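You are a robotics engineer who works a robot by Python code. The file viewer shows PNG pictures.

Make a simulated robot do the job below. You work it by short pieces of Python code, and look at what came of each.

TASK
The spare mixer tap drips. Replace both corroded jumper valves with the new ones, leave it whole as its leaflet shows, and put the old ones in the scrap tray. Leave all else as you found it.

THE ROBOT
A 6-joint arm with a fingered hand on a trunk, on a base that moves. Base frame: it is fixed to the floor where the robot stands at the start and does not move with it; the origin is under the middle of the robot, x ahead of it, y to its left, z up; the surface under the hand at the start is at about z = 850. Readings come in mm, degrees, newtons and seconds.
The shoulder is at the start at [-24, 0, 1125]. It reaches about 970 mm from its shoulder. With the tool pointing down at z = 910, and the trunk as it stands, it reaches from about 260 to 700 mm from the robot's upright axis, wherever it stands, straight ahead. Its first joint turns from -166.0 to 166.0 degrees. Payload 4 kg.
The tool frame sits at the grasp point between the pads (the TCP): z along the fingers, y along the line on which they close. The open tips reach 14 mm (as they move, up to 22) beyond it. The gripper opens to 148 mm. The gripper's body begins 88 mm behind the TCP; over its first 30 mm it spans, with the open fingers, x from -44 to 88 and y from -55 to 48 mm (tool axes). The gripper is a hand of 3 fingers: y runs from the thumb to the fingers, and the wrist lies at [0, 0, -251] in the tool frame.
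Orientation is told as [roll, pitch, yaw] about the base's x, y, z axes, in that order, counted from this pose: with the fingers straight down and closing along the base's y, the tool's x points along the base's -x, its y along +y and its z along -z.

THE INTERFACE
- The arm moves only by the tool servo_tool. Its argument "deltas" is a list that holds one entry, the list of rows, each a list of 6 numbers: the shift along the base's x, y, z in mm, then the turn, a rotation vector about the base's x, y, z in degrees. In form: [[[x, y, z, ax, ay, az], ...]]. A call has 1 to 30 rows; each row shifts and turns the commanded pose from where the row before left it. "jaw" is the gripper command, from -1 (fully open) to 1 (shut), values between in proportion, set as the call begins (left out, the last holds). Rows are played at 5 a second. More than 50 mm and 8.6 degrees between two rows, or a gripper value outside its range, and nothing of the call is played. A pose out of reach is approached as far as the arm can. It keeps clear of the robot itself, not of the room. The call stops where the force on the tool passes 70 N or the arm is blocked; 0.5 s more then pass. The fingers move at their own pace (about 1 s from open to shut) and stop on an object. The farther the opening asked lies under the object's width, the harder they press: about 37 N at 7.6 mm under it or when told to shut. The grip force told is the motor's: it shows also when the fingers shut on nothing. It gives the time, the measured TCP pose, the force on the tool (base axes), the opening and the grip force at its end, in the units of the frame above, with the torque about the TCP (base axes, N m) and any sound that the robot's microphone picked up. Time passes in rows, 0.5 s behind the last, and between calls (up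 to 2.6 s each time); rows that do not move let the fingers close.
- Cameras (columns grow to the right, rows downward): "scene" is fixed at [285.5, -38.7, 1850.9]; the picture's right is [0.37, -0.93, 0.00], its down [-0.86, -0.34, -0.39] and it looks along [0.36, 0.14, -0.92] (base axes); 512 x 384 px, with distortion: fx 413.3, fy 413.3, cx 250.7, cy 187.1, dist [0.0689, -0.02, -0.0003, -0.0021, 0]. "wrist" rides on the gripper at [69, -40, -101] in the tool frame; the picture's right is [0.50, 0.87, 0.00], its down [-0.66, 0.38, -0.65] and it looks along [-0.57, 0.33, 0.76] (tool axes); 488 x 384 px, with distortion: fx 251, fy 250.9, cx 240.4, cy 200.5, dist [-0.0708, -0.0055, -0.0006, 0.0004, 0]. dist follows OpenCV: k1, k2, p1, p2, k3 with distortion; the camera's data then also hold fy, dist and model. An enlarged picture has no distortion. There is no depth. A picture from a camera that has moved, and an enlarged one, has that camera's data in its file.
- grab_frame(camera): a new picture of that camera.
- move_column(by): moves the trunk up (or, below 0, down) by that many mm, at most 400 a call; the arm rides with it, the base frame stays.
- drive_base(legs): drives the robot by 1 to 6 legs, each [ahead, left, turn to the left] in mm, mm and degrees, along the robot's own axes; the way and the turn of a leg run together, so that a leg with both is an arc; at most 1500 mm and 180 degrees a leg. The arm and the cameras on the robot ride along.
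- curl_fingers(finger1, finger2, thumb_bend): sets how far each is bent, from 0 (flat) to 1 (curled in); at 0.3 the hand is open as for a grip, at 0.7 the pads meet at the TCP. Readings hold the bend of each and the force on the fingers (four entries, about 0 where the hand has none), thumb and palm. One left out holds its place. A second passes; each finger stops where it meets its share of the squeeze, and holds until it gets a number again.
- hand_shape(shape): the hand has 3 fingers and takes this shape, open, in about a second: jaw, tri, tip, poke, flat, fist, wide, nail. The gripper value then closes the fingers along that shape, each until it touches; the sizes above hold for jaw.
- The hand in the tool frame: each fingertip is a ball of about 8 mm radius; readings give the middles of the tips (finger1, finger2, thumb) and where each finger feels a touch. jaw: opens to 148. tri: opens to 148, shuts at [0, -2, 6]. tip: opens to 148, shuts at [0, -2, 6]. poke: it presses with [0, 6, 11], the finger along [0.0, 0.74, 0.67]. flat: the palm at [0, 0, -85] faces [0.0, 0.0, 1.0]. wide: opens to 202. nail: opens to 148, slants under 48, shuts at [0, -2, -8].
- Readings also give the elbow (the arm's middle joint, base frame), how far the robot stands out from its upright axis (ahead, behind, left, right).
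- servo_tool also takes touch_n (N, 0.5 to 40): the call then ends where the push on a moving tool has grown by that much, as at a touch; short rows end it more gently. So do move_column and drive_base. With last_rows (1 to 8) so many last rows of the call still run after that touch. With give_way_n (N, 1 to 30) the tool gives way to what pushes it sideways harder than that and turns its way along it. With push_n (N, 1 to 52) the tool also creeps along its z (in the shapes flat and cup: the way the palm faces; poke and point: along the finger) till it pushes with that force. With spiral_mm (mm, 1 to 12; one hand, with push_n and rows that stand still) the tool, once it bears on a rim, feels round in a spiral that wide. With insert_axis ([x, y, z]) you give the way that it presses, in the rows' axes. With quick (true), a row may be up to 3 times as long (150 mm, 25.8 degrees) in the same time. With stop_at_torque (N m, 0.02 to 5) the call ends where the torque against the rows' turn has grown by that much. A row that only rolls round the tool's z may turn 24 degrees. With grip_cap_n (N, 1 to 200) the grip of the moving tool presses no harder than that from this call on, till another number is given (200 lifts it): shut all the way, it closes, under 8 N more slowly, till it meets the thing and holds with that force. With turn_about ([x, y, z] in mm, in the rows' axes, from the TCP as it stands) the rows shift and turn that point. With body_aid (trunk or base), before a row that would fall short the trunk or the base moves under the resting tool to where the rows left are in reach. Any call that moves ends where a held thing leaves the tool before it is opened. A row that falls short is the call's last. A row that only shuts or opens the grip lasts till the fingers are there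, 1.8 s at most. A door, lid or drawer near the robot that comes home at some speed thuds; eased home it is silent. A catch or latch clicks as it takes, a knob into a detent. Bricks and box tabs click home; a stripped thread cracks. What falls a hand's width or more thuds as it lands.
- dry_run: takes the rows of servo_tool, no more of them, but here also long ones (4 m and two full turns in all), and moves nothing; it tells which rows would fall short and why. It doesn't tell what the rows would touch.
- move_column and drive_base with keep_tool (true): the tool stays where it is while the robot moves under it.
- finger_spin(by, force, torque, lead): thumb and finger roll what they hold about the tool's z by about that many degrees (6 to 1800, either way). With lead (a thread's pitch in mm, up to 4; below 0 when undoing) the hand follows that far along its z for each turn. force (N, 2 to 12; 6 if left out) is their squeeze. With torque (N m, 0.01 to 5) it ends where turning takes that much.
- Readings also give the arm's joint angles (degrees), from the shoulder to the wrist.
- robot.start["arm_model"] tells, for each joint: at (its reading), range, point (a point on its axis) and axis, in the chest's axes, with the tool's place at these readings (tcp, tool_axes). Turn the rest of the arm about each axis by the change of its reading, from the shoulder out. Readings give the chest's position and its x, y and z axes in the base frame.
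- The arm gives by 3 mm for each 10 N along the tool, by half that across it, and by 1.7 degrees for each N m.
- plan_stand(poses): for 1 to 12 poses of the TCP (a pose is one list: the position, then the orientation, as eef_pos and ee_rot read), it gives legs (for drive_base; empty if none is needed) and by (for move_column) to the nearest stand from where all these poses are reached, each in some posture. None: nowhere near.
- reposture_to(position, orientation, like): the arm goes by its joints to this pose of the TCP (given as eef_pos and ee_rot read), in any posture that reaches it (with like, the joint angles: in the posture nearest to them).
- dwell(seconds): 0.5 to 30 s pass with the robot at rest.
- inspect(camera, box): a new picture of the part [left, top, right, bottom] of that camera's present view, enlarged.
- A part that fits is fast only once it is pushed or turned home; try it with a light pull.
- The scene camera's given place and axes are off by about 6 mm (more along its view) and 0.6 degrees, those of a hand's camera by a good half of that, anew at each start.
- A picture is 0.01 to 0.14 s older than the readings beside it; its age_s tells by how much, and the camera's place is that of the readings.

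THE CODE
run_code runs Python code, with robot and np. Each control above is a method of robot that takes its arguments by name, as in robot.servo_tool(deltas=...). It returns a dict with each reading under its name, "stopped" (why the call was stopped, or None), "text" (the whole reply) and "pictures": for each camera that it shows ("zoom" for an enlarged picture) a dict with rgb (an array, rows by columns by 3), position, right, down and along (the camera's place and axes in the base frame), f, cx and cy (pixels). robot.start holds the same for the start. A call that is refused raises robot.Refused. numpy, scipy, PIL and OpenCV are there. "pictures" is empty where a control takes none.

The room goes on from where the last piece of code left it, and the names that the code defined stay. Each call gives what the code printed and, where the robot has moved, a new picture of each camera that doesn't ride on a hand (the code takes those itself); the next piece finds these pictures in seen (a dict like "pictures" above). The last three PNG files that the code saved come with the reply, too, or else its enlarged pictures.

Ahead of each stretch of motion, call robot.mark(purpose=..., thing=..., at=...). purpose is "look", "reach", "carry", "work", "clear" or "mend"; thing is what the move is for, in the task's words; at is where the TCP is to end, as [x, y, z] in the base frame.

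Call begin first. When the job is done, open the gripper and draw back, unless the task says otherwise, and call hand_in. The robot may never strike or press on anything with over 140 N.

Request:
begin()

```text
The code runs in /workdir/runs/start0.
time: 0.0
eef_pos: [377.6, -86.0, 1160.3]
ee_rot: [0.0, 0.0, -0.1]
ft_force: [-0.1, 0.0, 0.5]
ft_torque: [0.0, 0.01, 0.01]
opening: 147.9
finger_force: 0.1
shape: jaw
bend: [0.3, 0.3, 0.3]
finger forces: [0.0, 0.1, 0.1, 0.1, 0.0, 0.0]
fingertips: [[70.9, 41.5, 6.4], [-71.0, 40.3, 6.0], [-0.2, -82.0, 6.4]]
joint angles: [13.6, -2.0, 0.0, 104.7, 1.9, 69.9, -104.1]
elbow: [50.7, -7.1, 1492.7]
trunk travel left (down, up): [-275.0, 42.0]
robot x, y, heading: [2.2, -0.7, -0.1]
stands out: [460.0, 278.0, 345.0, 260.0]
chest position: [-54.1, 0.2, 1127.9]
chest axes: [[0.9912, 0.0, -0.1322], [0.0, 1.0, 0.0], [0.1322, 0.0, 0.9912]]
at 0 s; pictures: scene
```

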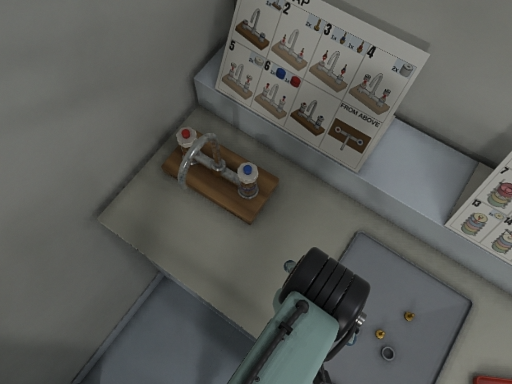

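```python
from PIL import Image
import json
def save(p,name,scale=1):
    im=Image.fromarray(np.asarray(p['rgb']).astype(np.uint8))
    if scale!=1: im=im.resize((int(im.width*scale),int(im.height*scale)),Image.LANCZOS)
    im.save(name)
print({k:(v if k!='pictures' else list(v)) for k,v in robot.start.items()})
r=robot.inspect(camera='scene',box=[205,0,435,175]); print(r['text']); save(r['pictures']['zoom'],'a.png')
print({k:v for k,v in r['pictures']['zoom'].items() if k!='rgb'}, r['pictures']['zoom']['rgb'].shape)
r=robot.inspect(camera='scene',box=[155,115,290,225]); save(r['pictures']['zoom'],'b.png')
r=robot.grab_frame(camera='wrist'); save(r['pictures']['wrist'],'c.png',2)
print({k:v for k,v in r['pictures']['wrist'].items() if k!='rgb'})
```

```text
{'stopped': None, 'text': 'time: 0.0\neef_pos: [377.6, -86.0, 1160.3]\nee_rot: [0.0, 0.0, -0.1]\nft_force: [-0.1, 0.0, 0.5]\nft_torque: [0.0, 0.01, 0.01]\nopening: 147.9\nfinger_force: 0.1\nshape: jaw\nbend: [0.3, 0.3, 0.3]\nfinger forces: [0.0, 0.1, 0.1, 0.1, 0.0, 0.0]\nfingertips: [[70.9, 41.5, 6.4], [-71.0, 40.3, 6.0], [-0.2, -82.0, 6.4]]\njoint angles: [13.6, -2.0, 0.0, 104.7, 1.9, 69.9, -104.1]\nelbow: [50.7, -7.1, 1492.7]\ntrunk travel left (down, up): [-275.0, 42.0]\nrobot x, y, heading: [2.2, -0.7, -0.1]\nstands out: [460.0, 278.0, 345.0, 260.0]\nchest position: [-54.1, 0.2, 1127.9]\nchest axes: [[0.9912, 0.0, -0.1322], [0.0, 1.0, 0.0], [0.1322, 0.0, 0.9912]]', 'time': 0.0, 'eef_pos': [377.6, -86.0, 1160.3], 'ee_rot': [0.0, 0.0, -0.1], 'ft_force': [-0.1, 0.0, 0.5], 'ft_torque': [0.0, 0.01, 0.01], 'opening': 147.9, 'finger_force': 0.1, 'shape': 'jaw', 'bend': [0.3, 0.3, 0.3], 'finger forces': [0.0, 0.1, 0.1, 0.1, 0.0, 0.0], 'fingertips': [[70.9, 41.5, 6.4], [-71.0, 40.3, 6.0], [-0.2, -82.0, 6.4]], 'joint angles':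 [13.6, -2.0, 0.0, 104.7, 1.9, 69.9, -104.1], 'elbow': [50.7, -7.1, 1492.7], 'trunk travel left (down, up)': [-275.0, 42.0], 'robot x, y, heading': [2.2, -0.7, -0.1], 'stands out': [460.0, 278.0, 345.0, 260.0], 'chest position': [-54.1, 0.2, 1127.9], 'chest axes': [[0.9912, 0.0, -0.1322], [0.0, 1.0, 0.0], [0.1322, 0.0, 0.9912]], 'pictures': ['scene', 'wrist'], 'arm_model': {'at': [13.59, -1.95, 0.0, 104.69, 1.9, 69.86, -104.12], 'range': [[-164.0, 164.0], [-84.0, 118.0], [0.0, 0.0], [2.0, 147.0], [-164.0, 164.0], [-115.0, 115.0], [-172.0, 172.0]], 'point': [[30.0, 0.0, -167.5], [30.0, 0.0, 0.0], [26.3, 0.9, 112.3], [54.5, -5.9, 375.5], [167.5, -33.2, 388.2], [390.3, -87.1, 336.4], [399.6, -87.1, 267.0]], 'axis': [[0.0, 0.0, -1.0], [0.2349, 0.972, 0.0], [0.0, 0.0, 0.0], [0.2349, 0.972, 0.0], [0.9481, -0.2292, -0.2205], [0.2419, 0.9698, 0.0323], [0.1326, -0.0001, -0.9912]], 'slides': [False, False, False, False, False, False, False], 'tcp': [423.6, -87.1, 87.9], 'tool_axes': [[-0.9912, 0.0001, -0.1326], [0.0001, 1.0, -0.0001], [0.1326, -0.0001, -0.9912]]}}
2.23 times; it has an f, cx and cy of its own
{'position': array([ 285.5,  -38.7, 1850.9]), 'right': array([ 0.369 , -0.9294,  0.    ]), 'down': array([-0.8554, -0.3396, -0.3912]), 'along': array([ 0.3636,  0.1444, -0.9203]), 'f': 919.8, 'cx': 103.6, 'cy': 410.5, 'age_s': 0.114} (384, 512, 3)
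{'position': array([ 309.3, -127.3, 1260.8]), 'right': array([-5.009e-01,  8.655e-01, -6.000e-04]), 'down': array([0.654 , 0.3789, 0.6547]), 'along': array([ 0.5669,  0.3276, -0.7559]), 'f': 251.0, 'cx': 240.4, 'cy': 200.5, 'fy': 250.9, 'dist': array([-0.0708, -0.0055, -0.0006,  0.0004,  0.    ]), 'model': 'radial', 'age_s': 0.021}
at 0 s; pictures: a.png, b.png, c.png
```

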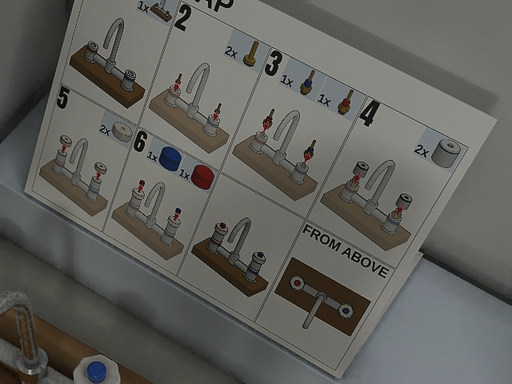

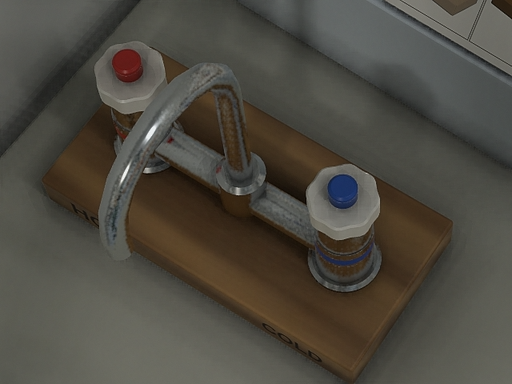

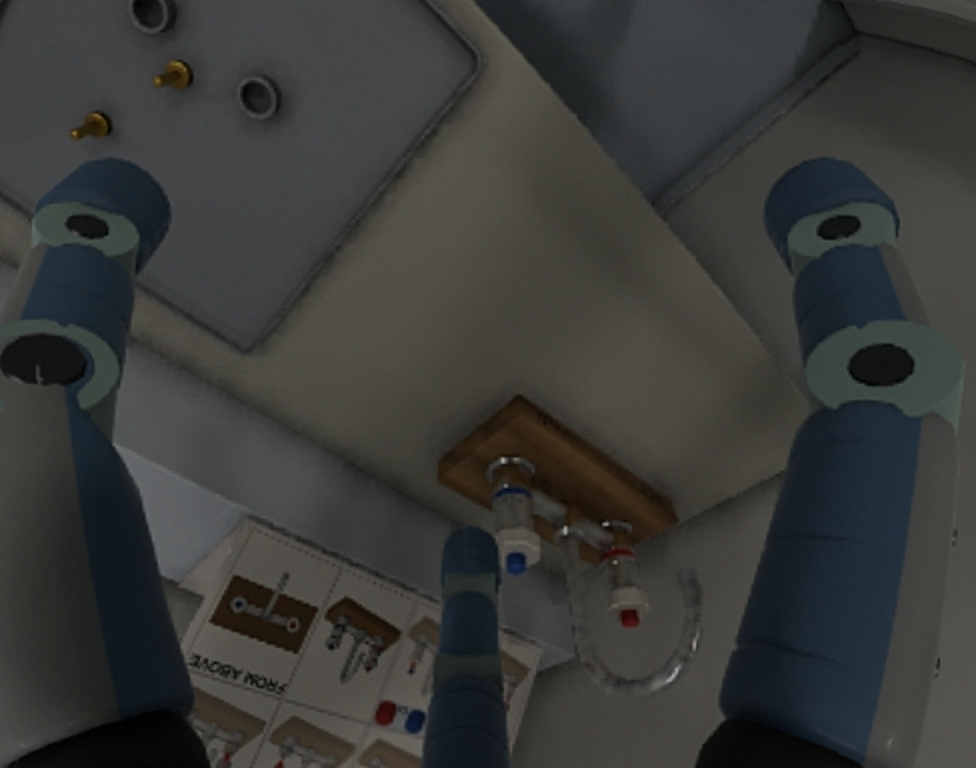

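```python
def zoom(cam,box,name,scale=2):
    r=robot.inspect(camera=cam,box=box); p=r['pictures']['zoom']; 
    a=np.clip((p['rgb']/255.)**0.7*255*1.1,0,255)
    q=dict(p); q['rgb']=a; save(q,name,scale); return p
zoom('scene',[225,0,320,72],'a.png')
zoom('scene',[305,15,425,120],'b.png')
zoom('scene',[213,45,313,125],'c.png')
```

```text
at 0 s; pictures: a.png, b.png, c.png
```

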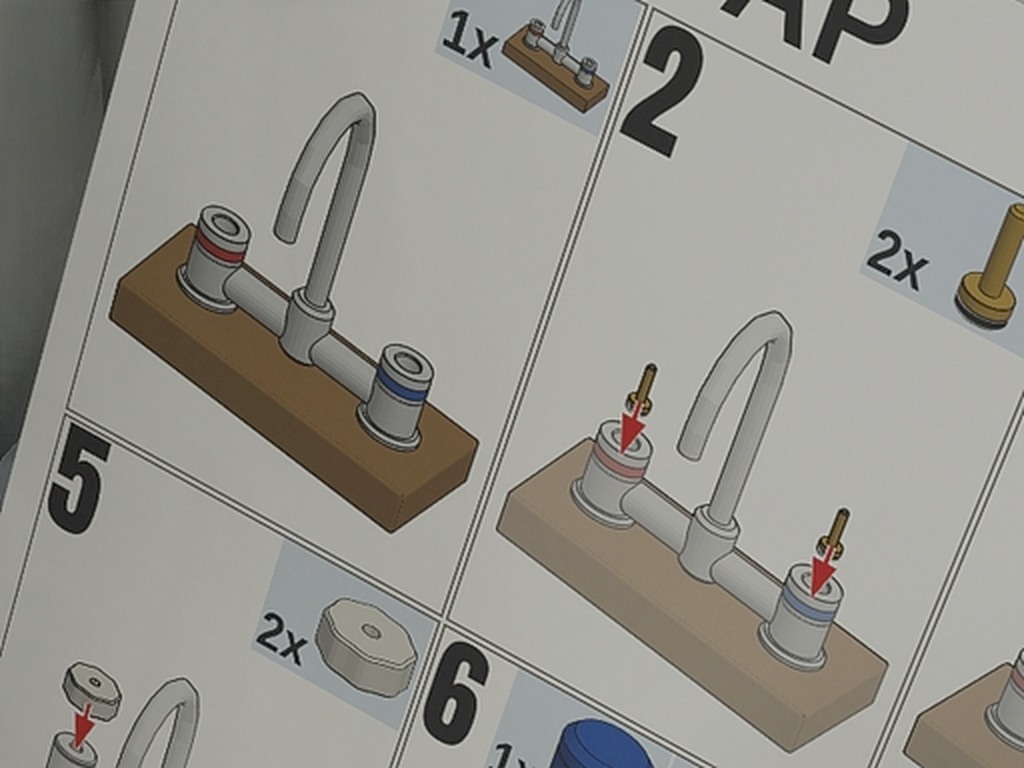

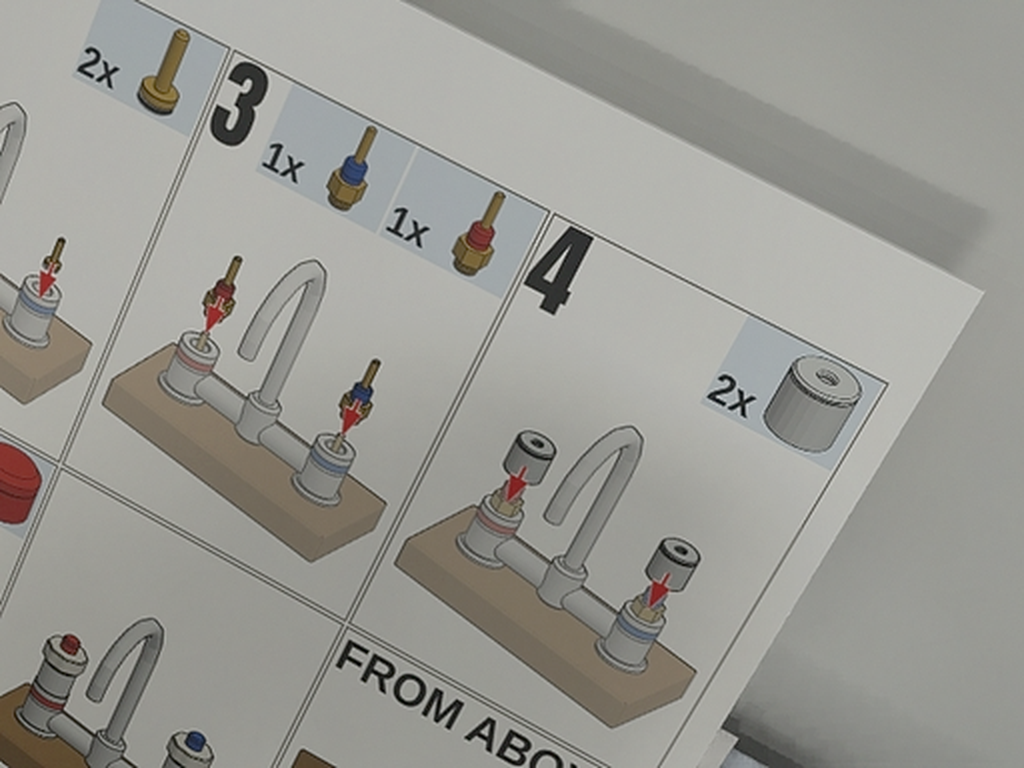

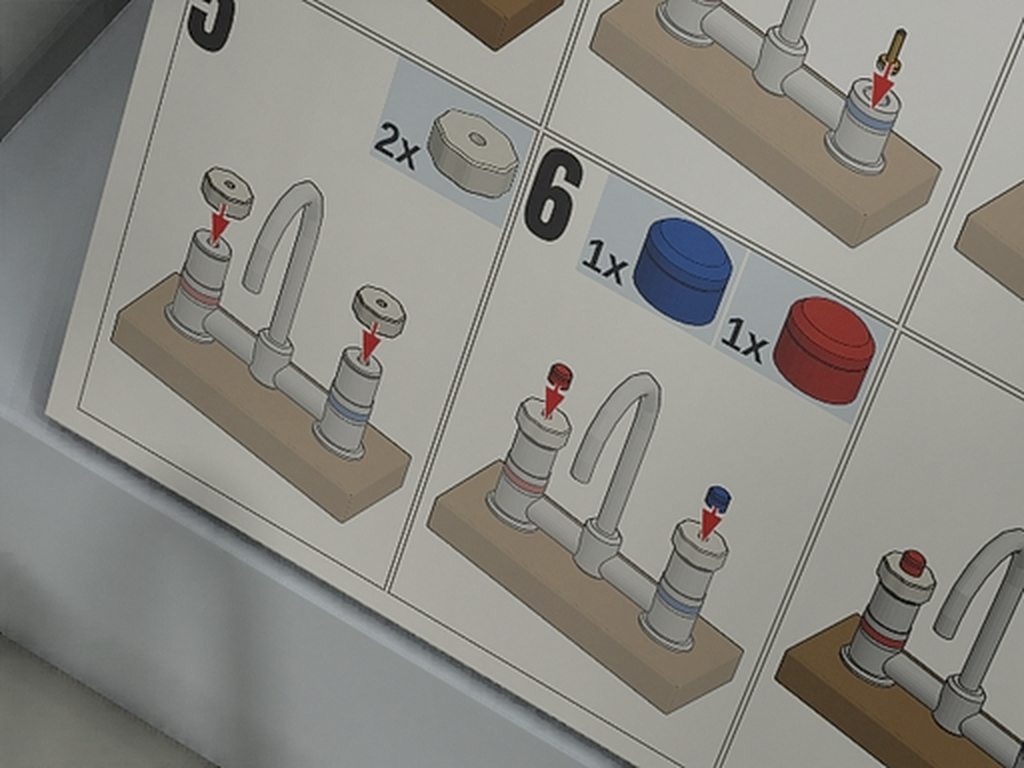

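```python
zoom('scene',[280,85,390,175],'a.png')
zoom('scene',[345,290,465,384],'b.png')
zoom('scene',[392,140,512,384],'c.png')
```

```text
at 0 s; pictures: a.png, b.png, c.png
```

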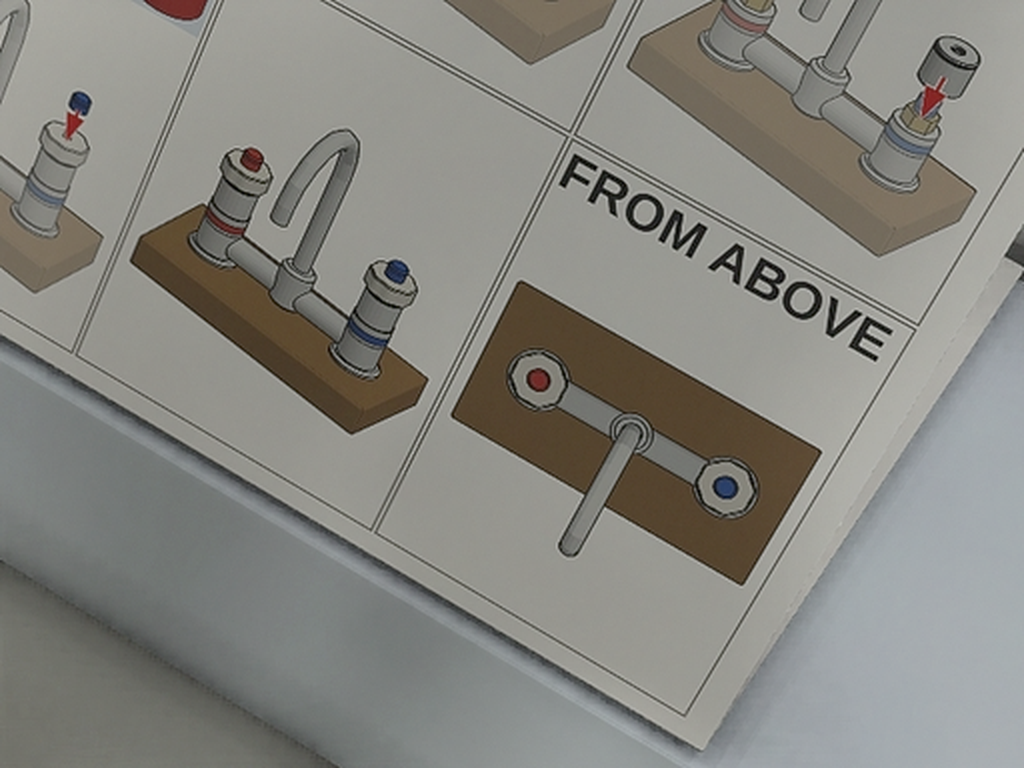

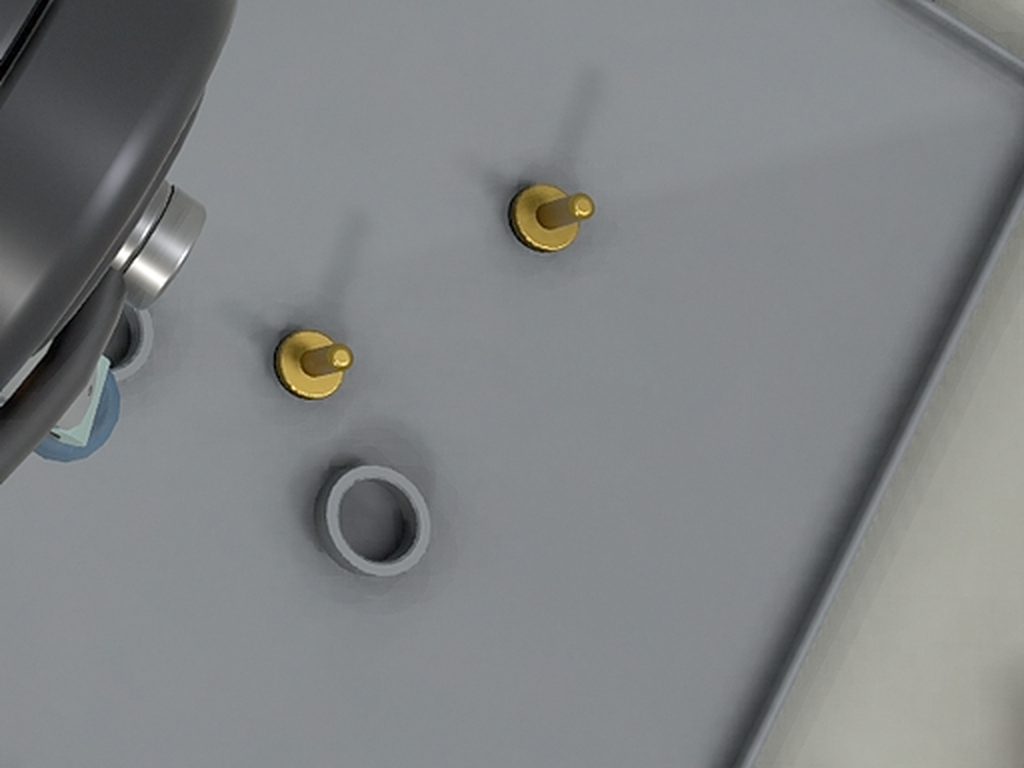

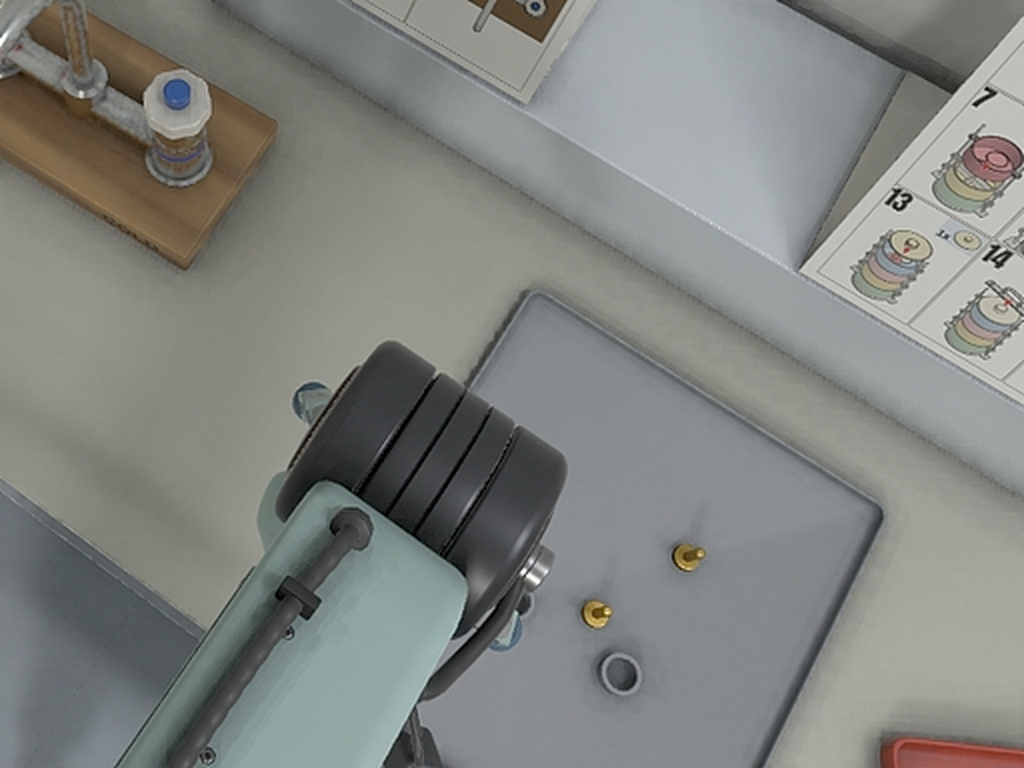

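```python
import cv2
def ray(p,u,v):
    if 'dist' in p and p['dist'] is not None:
        K=np.array([[p['f'],0,p['cx']],[0,p.get('fy',p['f']),p['cy']],[0,0,1.]])
        x,y=cv2.undistortPoints(np.array([[[u,v]]],float),K,np.array(p['dist'],float))[0,0]
    else:
        x=(u-p['cx'])/p['f']; y=(v-p['cy'])/p['f']
    d=np.array(p['along'])+x*np.array(p['right'])+y*np.array(p['down'])
    return np.array(p['position'],float), d/np.linalg.norm(d)
def onz(p,u,v,z):
    o,d=ray(p,u,v); return o+d*(z-o[2])/d[2]
def proj(p,P):
    q=np.array(P,float)-p['position']; x=q@p['right']/(q@p['along']); y=q@p['down']/(q@p['along'])
    if 'dist' in p and p['dist'] is not None:
        k1,k2,p1,p2,k3=p['dist']; r2=x*x+y*y; s=1+k1*r2+k2*r2*r2+k3*r2**3
        x,y=x*s+2*p1*x*y+p2*(r2+2*x*x), y*s+p1*(r2+2*y*y)+2*p2*x*y
    return np.array([p['cx']+p['f']*x,p['cy']+p.get('fy',p['f'])*y])
def tri(obs):
    A=np.zeros((3,3));b=np.zeros(3);rs=[]
    for p,u,v in obs:
        o,d=ray(p,u,v);M=np.eye(3)-np.outer(d,d);A+=M;b+=M@o;rs.append((o,M))
    X=np.linalg.solve(A,b); return X,[round(float(np.linalg.norm(M@(X-o))),1) for o,M in rs]
S0=robot.start['pictures']['scene']; W0=robot.start['pictures']['wrist']
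zs_tap=zoom('scene',[165,120,275,202],'a.png')
zw_tap=zoom('wrist',[215,190,365,355],'b.png')
zs_tray=zoom('scene',[440,330,512,384],'c.png')
for p in (zs_tap,zw_tap,zs_tray): print({k:v for k,v in p.items() if k!='rgb'},p['rgb'].shape)
```

```text
{'position': array([ 285.5,  -38.7, 1850.9]), 'right': array([ 0.369 , -0.9294,  0.    ]), 'down': array([-0.8554, -0.3396, -0.3912]), 'along': array([ 0.3636,  0.1444, -0.9203]), 'f': 1930.6, 'cx': 398.5, 'cy': 313.5, 'age_s': 0.114} (384, 512, 3)
{'position': array([ 309.3, -127.3, 1260.8]), 'right': array([-5.009e-01,  8.655e-01, -6.000e-04]), 'down': array([0.654 , 0.3789, 0.6547]), 'along': array([ 0.5669,  0.3276, -0.7559]), 'f': 556.0, 'cx': 127.6, 'cy': 23.6, 'age_s': 0.021} (385, 488, 3)
{'position': array([ 285.5,  -38.7, 1850.9]), 'right': array([ 0.369 , -0.9294,  0.    ]), 'down': array([-0.8554, -0.3396, -0.3912]), 'along': array([ 0.3636,  0.1444, -0.9203]), 'f': 2982.7, 'cx': -1333.2, 'cy': -1005.2, 'age_s': 0.114} (384, 512, 3)
at 0 s; pictures: a.png, b.png, c.png
```

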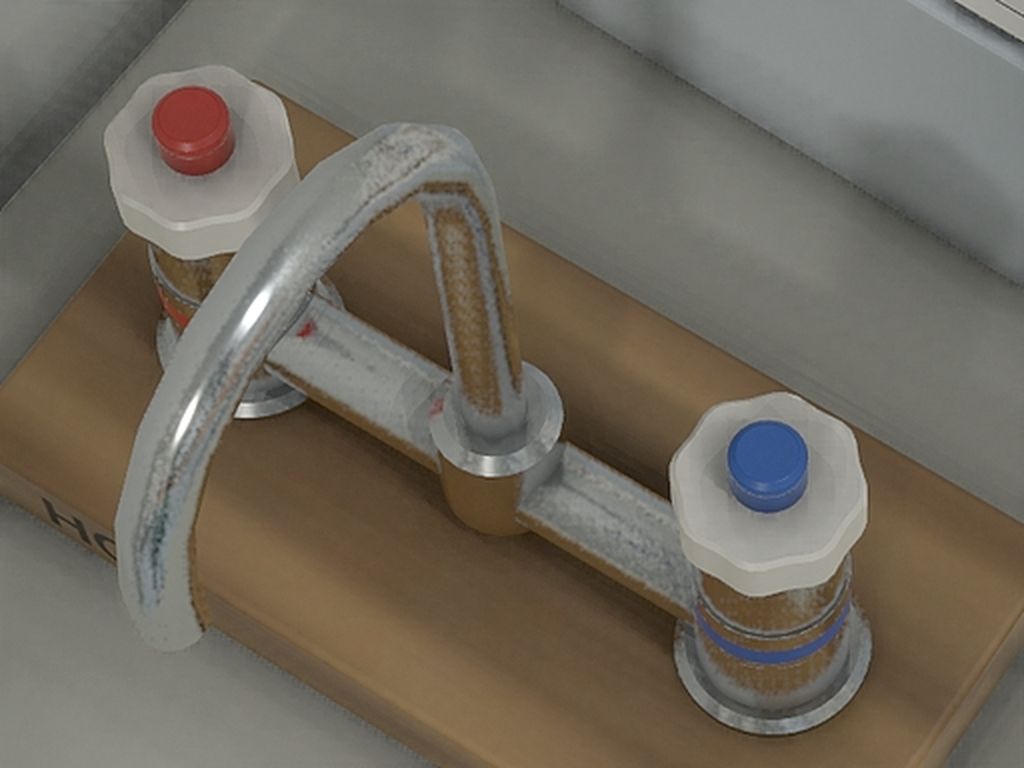

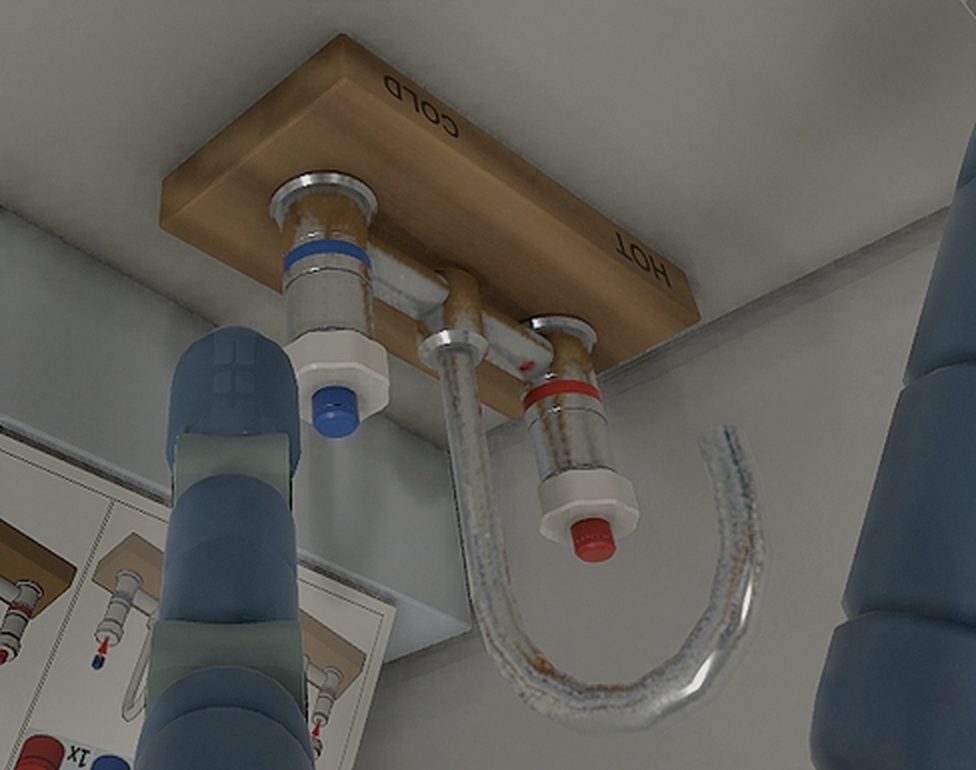

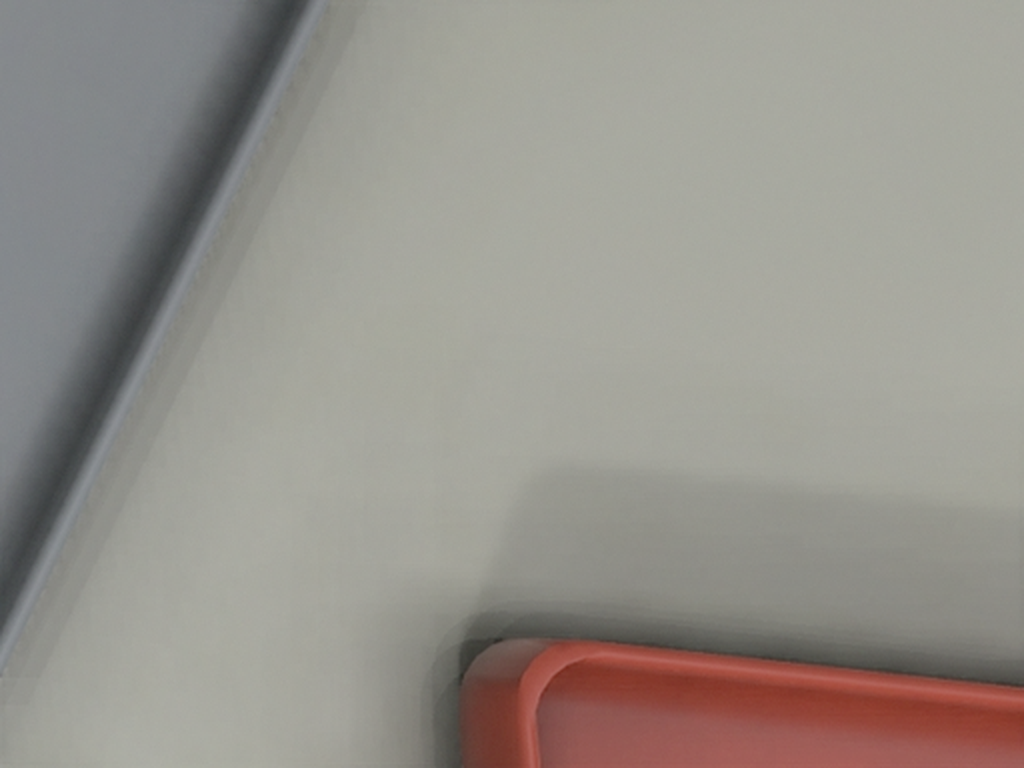

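```python
np.set_printoptions(precision=1,suppress=True)
def T2(a,b,pa=None,pb=None): return tri([(pa or zs_tap,a[0]/2,a[1]/2),(pb or zw_tap,b[0]/2,b[1]/2)])
print('blue top',T2((767,453),(336,420)))
print('red top',T2((191,117),(595,546)))
print('spout end',T2((165,625),(719,432)))
print('blue flange',T2((773,650),(324,208)))
print('spout collar',T2((497,415),(453,350)))
print('board corner near cold top',tri([(S0,249.5,215.5),(zw_tap,343/2,78/2)]))
print('tray corner',onz(zs_tray,270,330,880),onz(zs_tray,245,335,850))
zw_mat=zoom('wrist',[20,0,160,100],'a.png')
zs_mat=zoom('scene',[345,290,465,384],'b.png')
for n,(u,v) in dict(c1=(360,232),c2=(471,302),c3=(435,384),e1=(98,218),e2=(255,340),b1=(163,170),b2=(250,222),b3=(279,183),l1=(216,90),l2=(356,172)).items(): print(n,onz(S0,u,v,850))
```

```text
blue top (array([ 658.5,  115.6, 1010. ]), [1.6, 1.6])
red top (array([ 691. ,  285. , 1010.8]), [0.7, 0.7])
spout end (array([ 556.7,  223.4, 1034.7]), [2.1, 2.1])
blue flange (array([654.7, 113.3, 897.3]), [1.5, 1.5])
spout collar (array([674. , 199.3, 938.7]), [1.1, 1.1])
board corner near cold top (array([601.3,  90.1, 866. ]), [0.1, 0.1])
tray corner [ 444.2 -488.2  880. ] [ 444.8 -495.2  850. ]
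c1 [ 668.4 -181.4  850. ]
c2 [ 600.7 -462.6  850. ]
c3 [ 400.1 -419.9  850. ]
e1 [460. 445. 850.]
e2 [336.1 -29.3 850. ]
b1 [640.7 354.  850. ]
b2 [590.8  84.4 850. ]
b3 [719.5  53.2 850. ]
l1 [929.  325.2 850. ]
l2 [ 825.1 -126.4  850. ]
at 0 s; pictures: a.png, b.png
```

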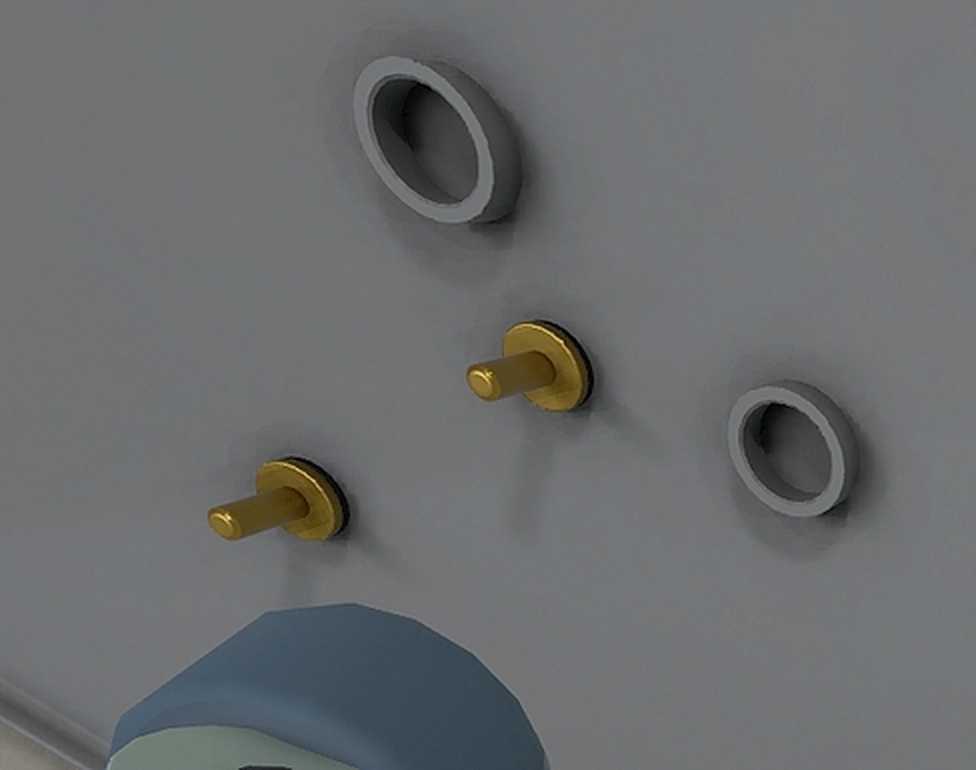

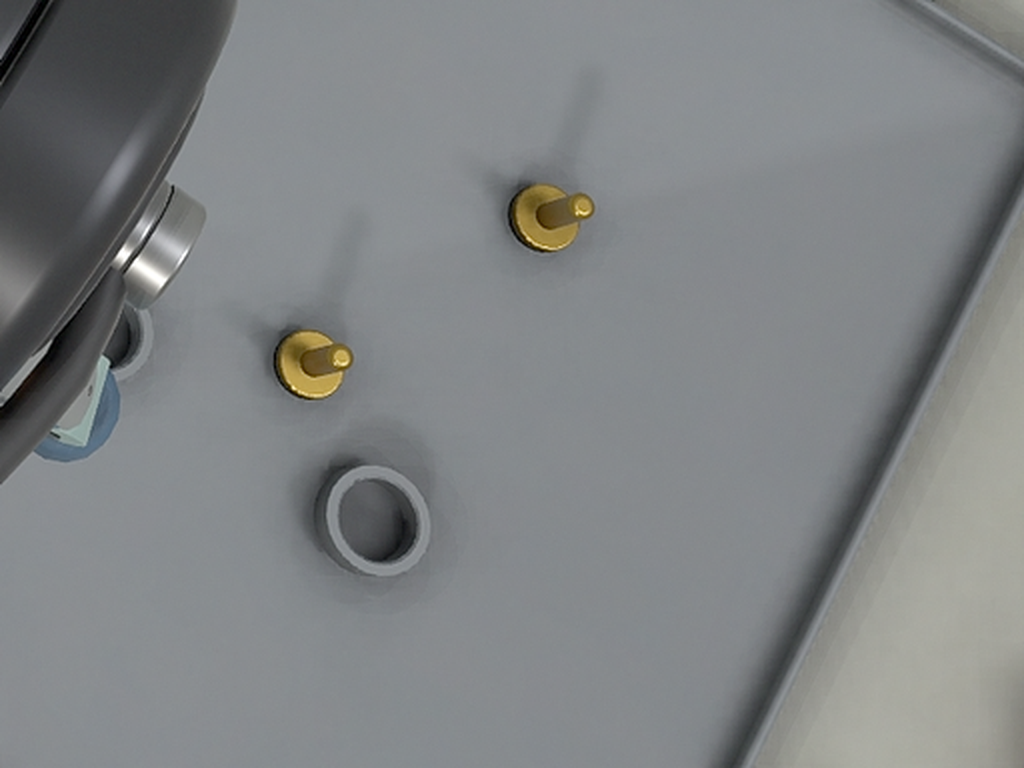

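```python
def T3(a,b): return T2(a,b,zs_mat,zw_mat)
print('J1 top',T3((341,356),(482,381)),'disc',T3((311,364),(545,367)))
print('J2 top',T3((582,206),(223,523)),'disc',T3((546,217),(298,500)))
print('ring1',T3((378,520),(424,140)))
print('ring2',onz(zw_mat,786/2,451/2,863))
def width(p,a,b,z): return np.linalg.norm(onz(p,a[0]/2,a[1]/2,z)-onz(p,b[0]/2,b[1]/2,z))
print('ring od',width(zs_mat,(325,520),(431,520),863),'id',width(zs_mat,(339,520),(417,520),863))
print('disc',width(zs_mat,(311,331),(311,397),858),'stem',width(zs_mat,(338,344),(344,369),885))
print('button',width(zs_tap,(728,462),(808,462),1005),'handle',width(zs_tap,(669,485),(868,485),992),'shroud',width(zs_tap,(693,590),(853,590),940),'flange',width(zs_tap,(675,650),(872,650),897))
# heights along blue axis in the wrist picture
B=np.array([657.,114.5])
for z in range(880,1021,10): print(z,proj(zw_tap,[*B,z])*2,proj(zs_tap,[*B,z])*2)
for P in ([658,115,1000],[691,285,1000],[691,285,1080],[691,285,950],[480,-310,880],[400,-540,950]):
    d=np.array(P)-robot.start['eef_pos']
    print(P,robot.dry_run(deltas=[[[*d,0,0,0]]])['text'])
```

```text
J1 top (array([ 446.3, -280.2,  911. ]), [2.4, 2.4]) disc (array([ 446.2, -279.9,  884.3]), [2.1, 2.1])
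J2 top (array([ 507.2, -330.7,  907.9]), [2.2, 2.2]) disc (array([ 507.3, -330.6,  880.6]), [2.1, 2.1])
ring1 (array([ 413.2, -302.5,  895.7]), [1.9, 1.9])
ring2 [ 440.9 -235.2  863. ]
ring od 28.43075036185837 id 20.920740832310827
disc 17.230985992750732 stem 6.36617719324355
button 19.395761601813806 handle 48.86241630042635 shroud 41.181269862112785 flange 52.74814822112764
880 [324.9 184.6] [777.5 663.8]
890 [325.8 199.5] [777.3 649.6]
900 [326.8 214.9] [777.2 635.2]
910 [327.7 230.7] [777.  620.5]
920 [328.8 246.9] [776.8 605.5]
930 [329.8 263.6] [776.6 590.3]
940 [330.9 280.8] [776.4 574.8]
950 [332.  298.5] [776.2 559. ]
960 [333.1 316.7] [776.1 542.9]
970 [334.3 335.5] [775.9 526.5]
980 [335.5 354.9] [775.7 509.8]
990 [336.8 374.8] [775.4 492.7]
1000 [338.  395.4] [775.2 475.3]
1010 [339.4 416.7] [775.  457.6]
1020 [340.7 438.7] [774.8 439.5]
[658, 115, 1000] every row is in reach
fingertips at the last pose, as now bent (base frame): [[587.0, 155.0, 994.0], [729.0, 155.0, 994.0], [658.0, 32.0, 994.0]]
[691, 285, 1000] would fall short: row 1 (row 1: the arm is stretched; short by 72.0 mm and 0.0 degrees; no clear posture reaches the last pose from here; it does with the base 200.0 mm ahead and 0.0 to the left; it does with the tool turned by [21.0, -21.0, 0.0] degrees about the base axes; with body_aid the robot looks for a place from which the rows are in reach)
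fingertips at the last pose, as now bent (base frame): [[620.0, 325.0, 994.0], [762.0, 325.0, 994.0], [691.0, 202.0, 994.0]]
[691, 285, 1080] would fall short: row 1 (row 1: the arm is stretched; short by 92.0 mm and 0.0 degrees; no clear posture reaches the last pose from here; it does with the base 200.0 mm ahead and 0.0 to the left; with body_aid the robot looks for a place from which the rows are in reach)
fingertips at the last pose, as now bent (base frame): [[620.0, 325.0, 1074.0], [762.0, 325.0, 1074.0], [691.0, 202.0, 1074.0]]
[691, 285, 950] would fall short: row 1 (row 1: the arm is stretched; short by 65.0 mm and 0.0 degrees; no clear posture reaches the last pose from here; it does with the base 200.0 mm ahead and 0.0 to the left; it does with the tool turned by [21.0, -21.0, 0.0] degrees about the base axes; with body_aid the robot looks for a place from which the rows are in reach)
fingertips at the last pose, as now bent (base frame): [[620.0, 325.0, 944.0], [762.0, 325.0, 944.0], [691.0, 202.0, 944.0]]
[480, -310, 880] every row is in reach
fingertips at the last pose, as now bent (base frame): [[409.0, -270.0, 874.0], [551.0, -270.0, 874.0], [480.0, -393.0, 874.0]]
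[400, -540, 950] every row is in reach
fingertips at the last pose, as now bent (base frame): [[329.0, -500.0, 944.0], [471.0, -500.0, 944.0], [400.0, -623.0, 944.0]]
at 0 s; pictures: scene
```

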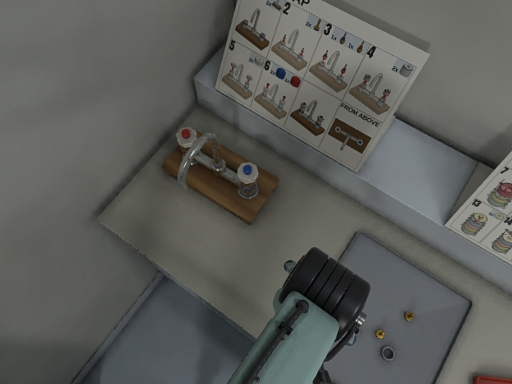

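```python
zoom('scene',[305,22,375,80],'a.png')
zoom('scene',[250,62,310,118],'b.png')
zoom('scene',[80,60,240,300],'c.png')
poses=[[691,285,1090,0,0,-71],[691,285,945,0,0,-71],[658,115,1090,0,0,-11],[510,-335,880,0,0,-40],[400,-540,920,0,0,-60]]
print(robot.plan_stand(poses=poses)['text'])
print(robot.plan_stand(poses=poses[:4])['text'])
```

```text
legs: None
by: None
legs: [[75.0, 150.0, 0.0], [0.0, 0.0, -15.0]]
by: 0.0
at 0 s; pictures: scene, a.png, b.png, c.png
```

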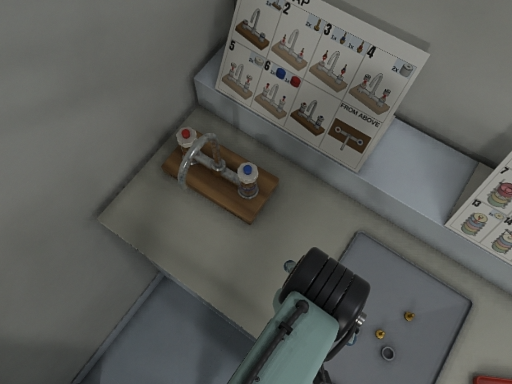

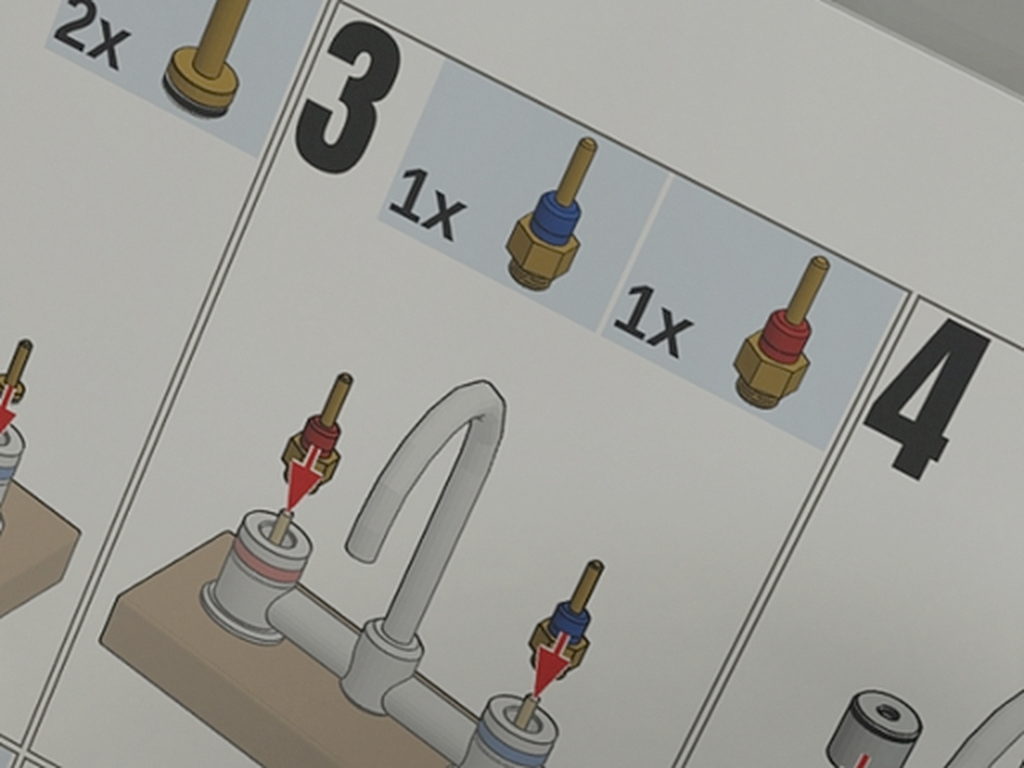

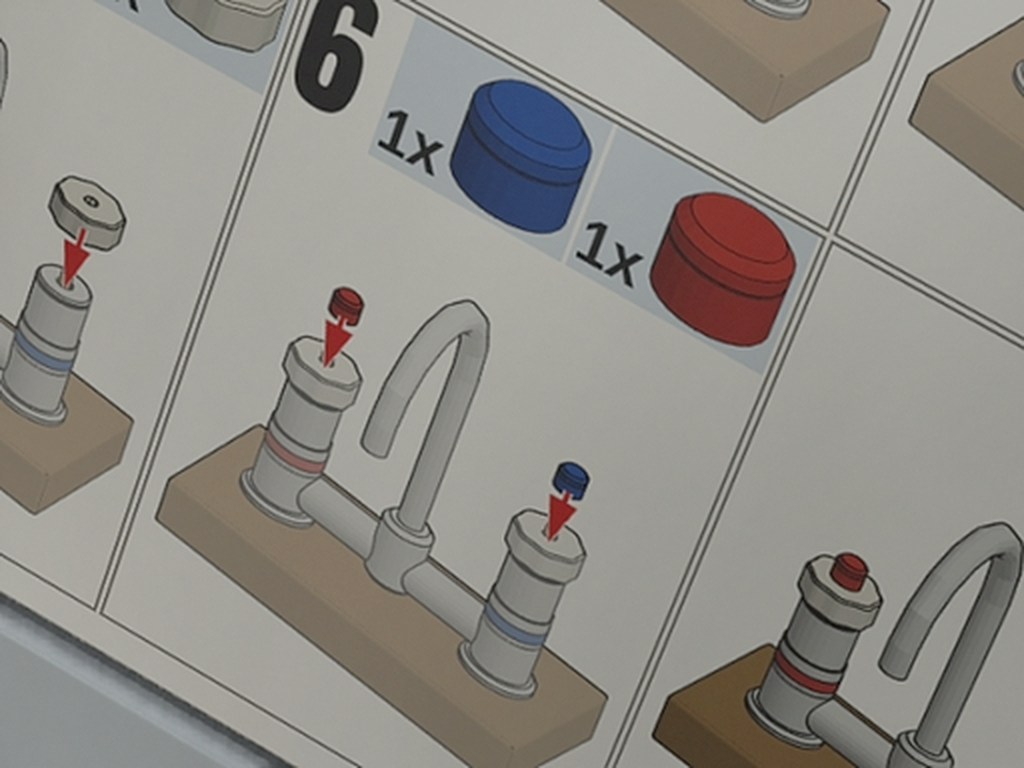

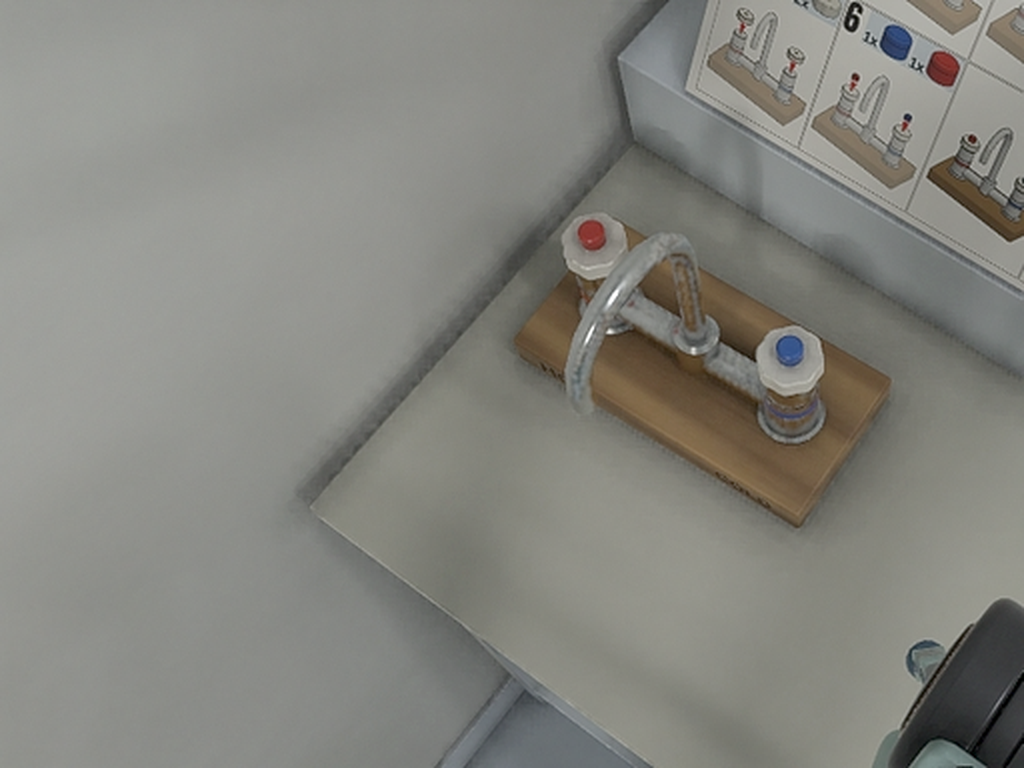

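```python
zs_wall=zoom('scene',[60,200,300,384],'a.png')
zw_wall=zoom('wrist',[230,0,488,260],'b.png')
e1=onz(S0,98,218,850); e2=onz(S0,255,340,850)
sdir=(e1-e2)[:2]; sdir/=np.linalg.norm(sdir); ndir=np.array([sdir[1],-sdir[0]])
print(sdir*1000,ndir*1000)
def ns(P): return np.array([P[:2]@ndir,P[:2]@sdir,P[2]])
print('edge',ns(e1),ns(e2))
print('far left corner',ns(onz(S0,198,105,850)),'ledge foot',ns(onz(S0,420,238,850)))
print('skirting foot scene',ns(onz(S0,166,278,0)),ns(onz(S0,82,384,0)))
print('skirting foot wrist',ns(onz(W0,655/2,200/2,0)),ns(onz(W0,855/2,35/2,0)), ns(onz(W0,845/2,10/2,0)))
print('bench edge wrist',ns(onz(W0,480/2,10/2,850)),ns(onz(W0,790/2,380/2,850)))
print('bench left edge wrist',ns(onz(W0,785/2,472/2,850)),ns(onz(W0,690/2,520/2,850)))
print('red',ns(np.array([691,285,1000])),'blue',ns(np.array([658,115,1000])))
print('spout top',T2((280,270),(620,712)))
print('ledge top corner',tri([(S0,194,77),(zw_tap,472/2,630/2)]))
```

```text
[252.8 967.5] [ 967.5 -252.8]
edge [332.5 546.9 850. ] [332.5  56.6 850. ]
far left corner [745.4 559.1 850. ] ledge foot [ 766.9 -132.8  850. ]
skirting foot scene [346.4 543.6   0. ] [-159.3  536.3    0. ]
skirting foot wrist [327.8 564.1   0. ] [-212.4  560.2    0. ] [-216.5  499.5    0. ]
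bench edge wrist [340.1 -37.6 850. ] [329.6 420.2 850. ]
bench left edge wrist [396.7 565.5 850. ] [535.5 566.3 850. ]
red [ 596.5  450.4 1000. ] blue [ 607.5  277.6 1000. ]
spout top (array([ 617.1,  206.8, 1116.5]), [6.2, 6.2])
ledge top corner (array([861.4, 345.7, 979.9]), [0.4, 0.4])
at 0 s; pictures: a.png, b.png
```

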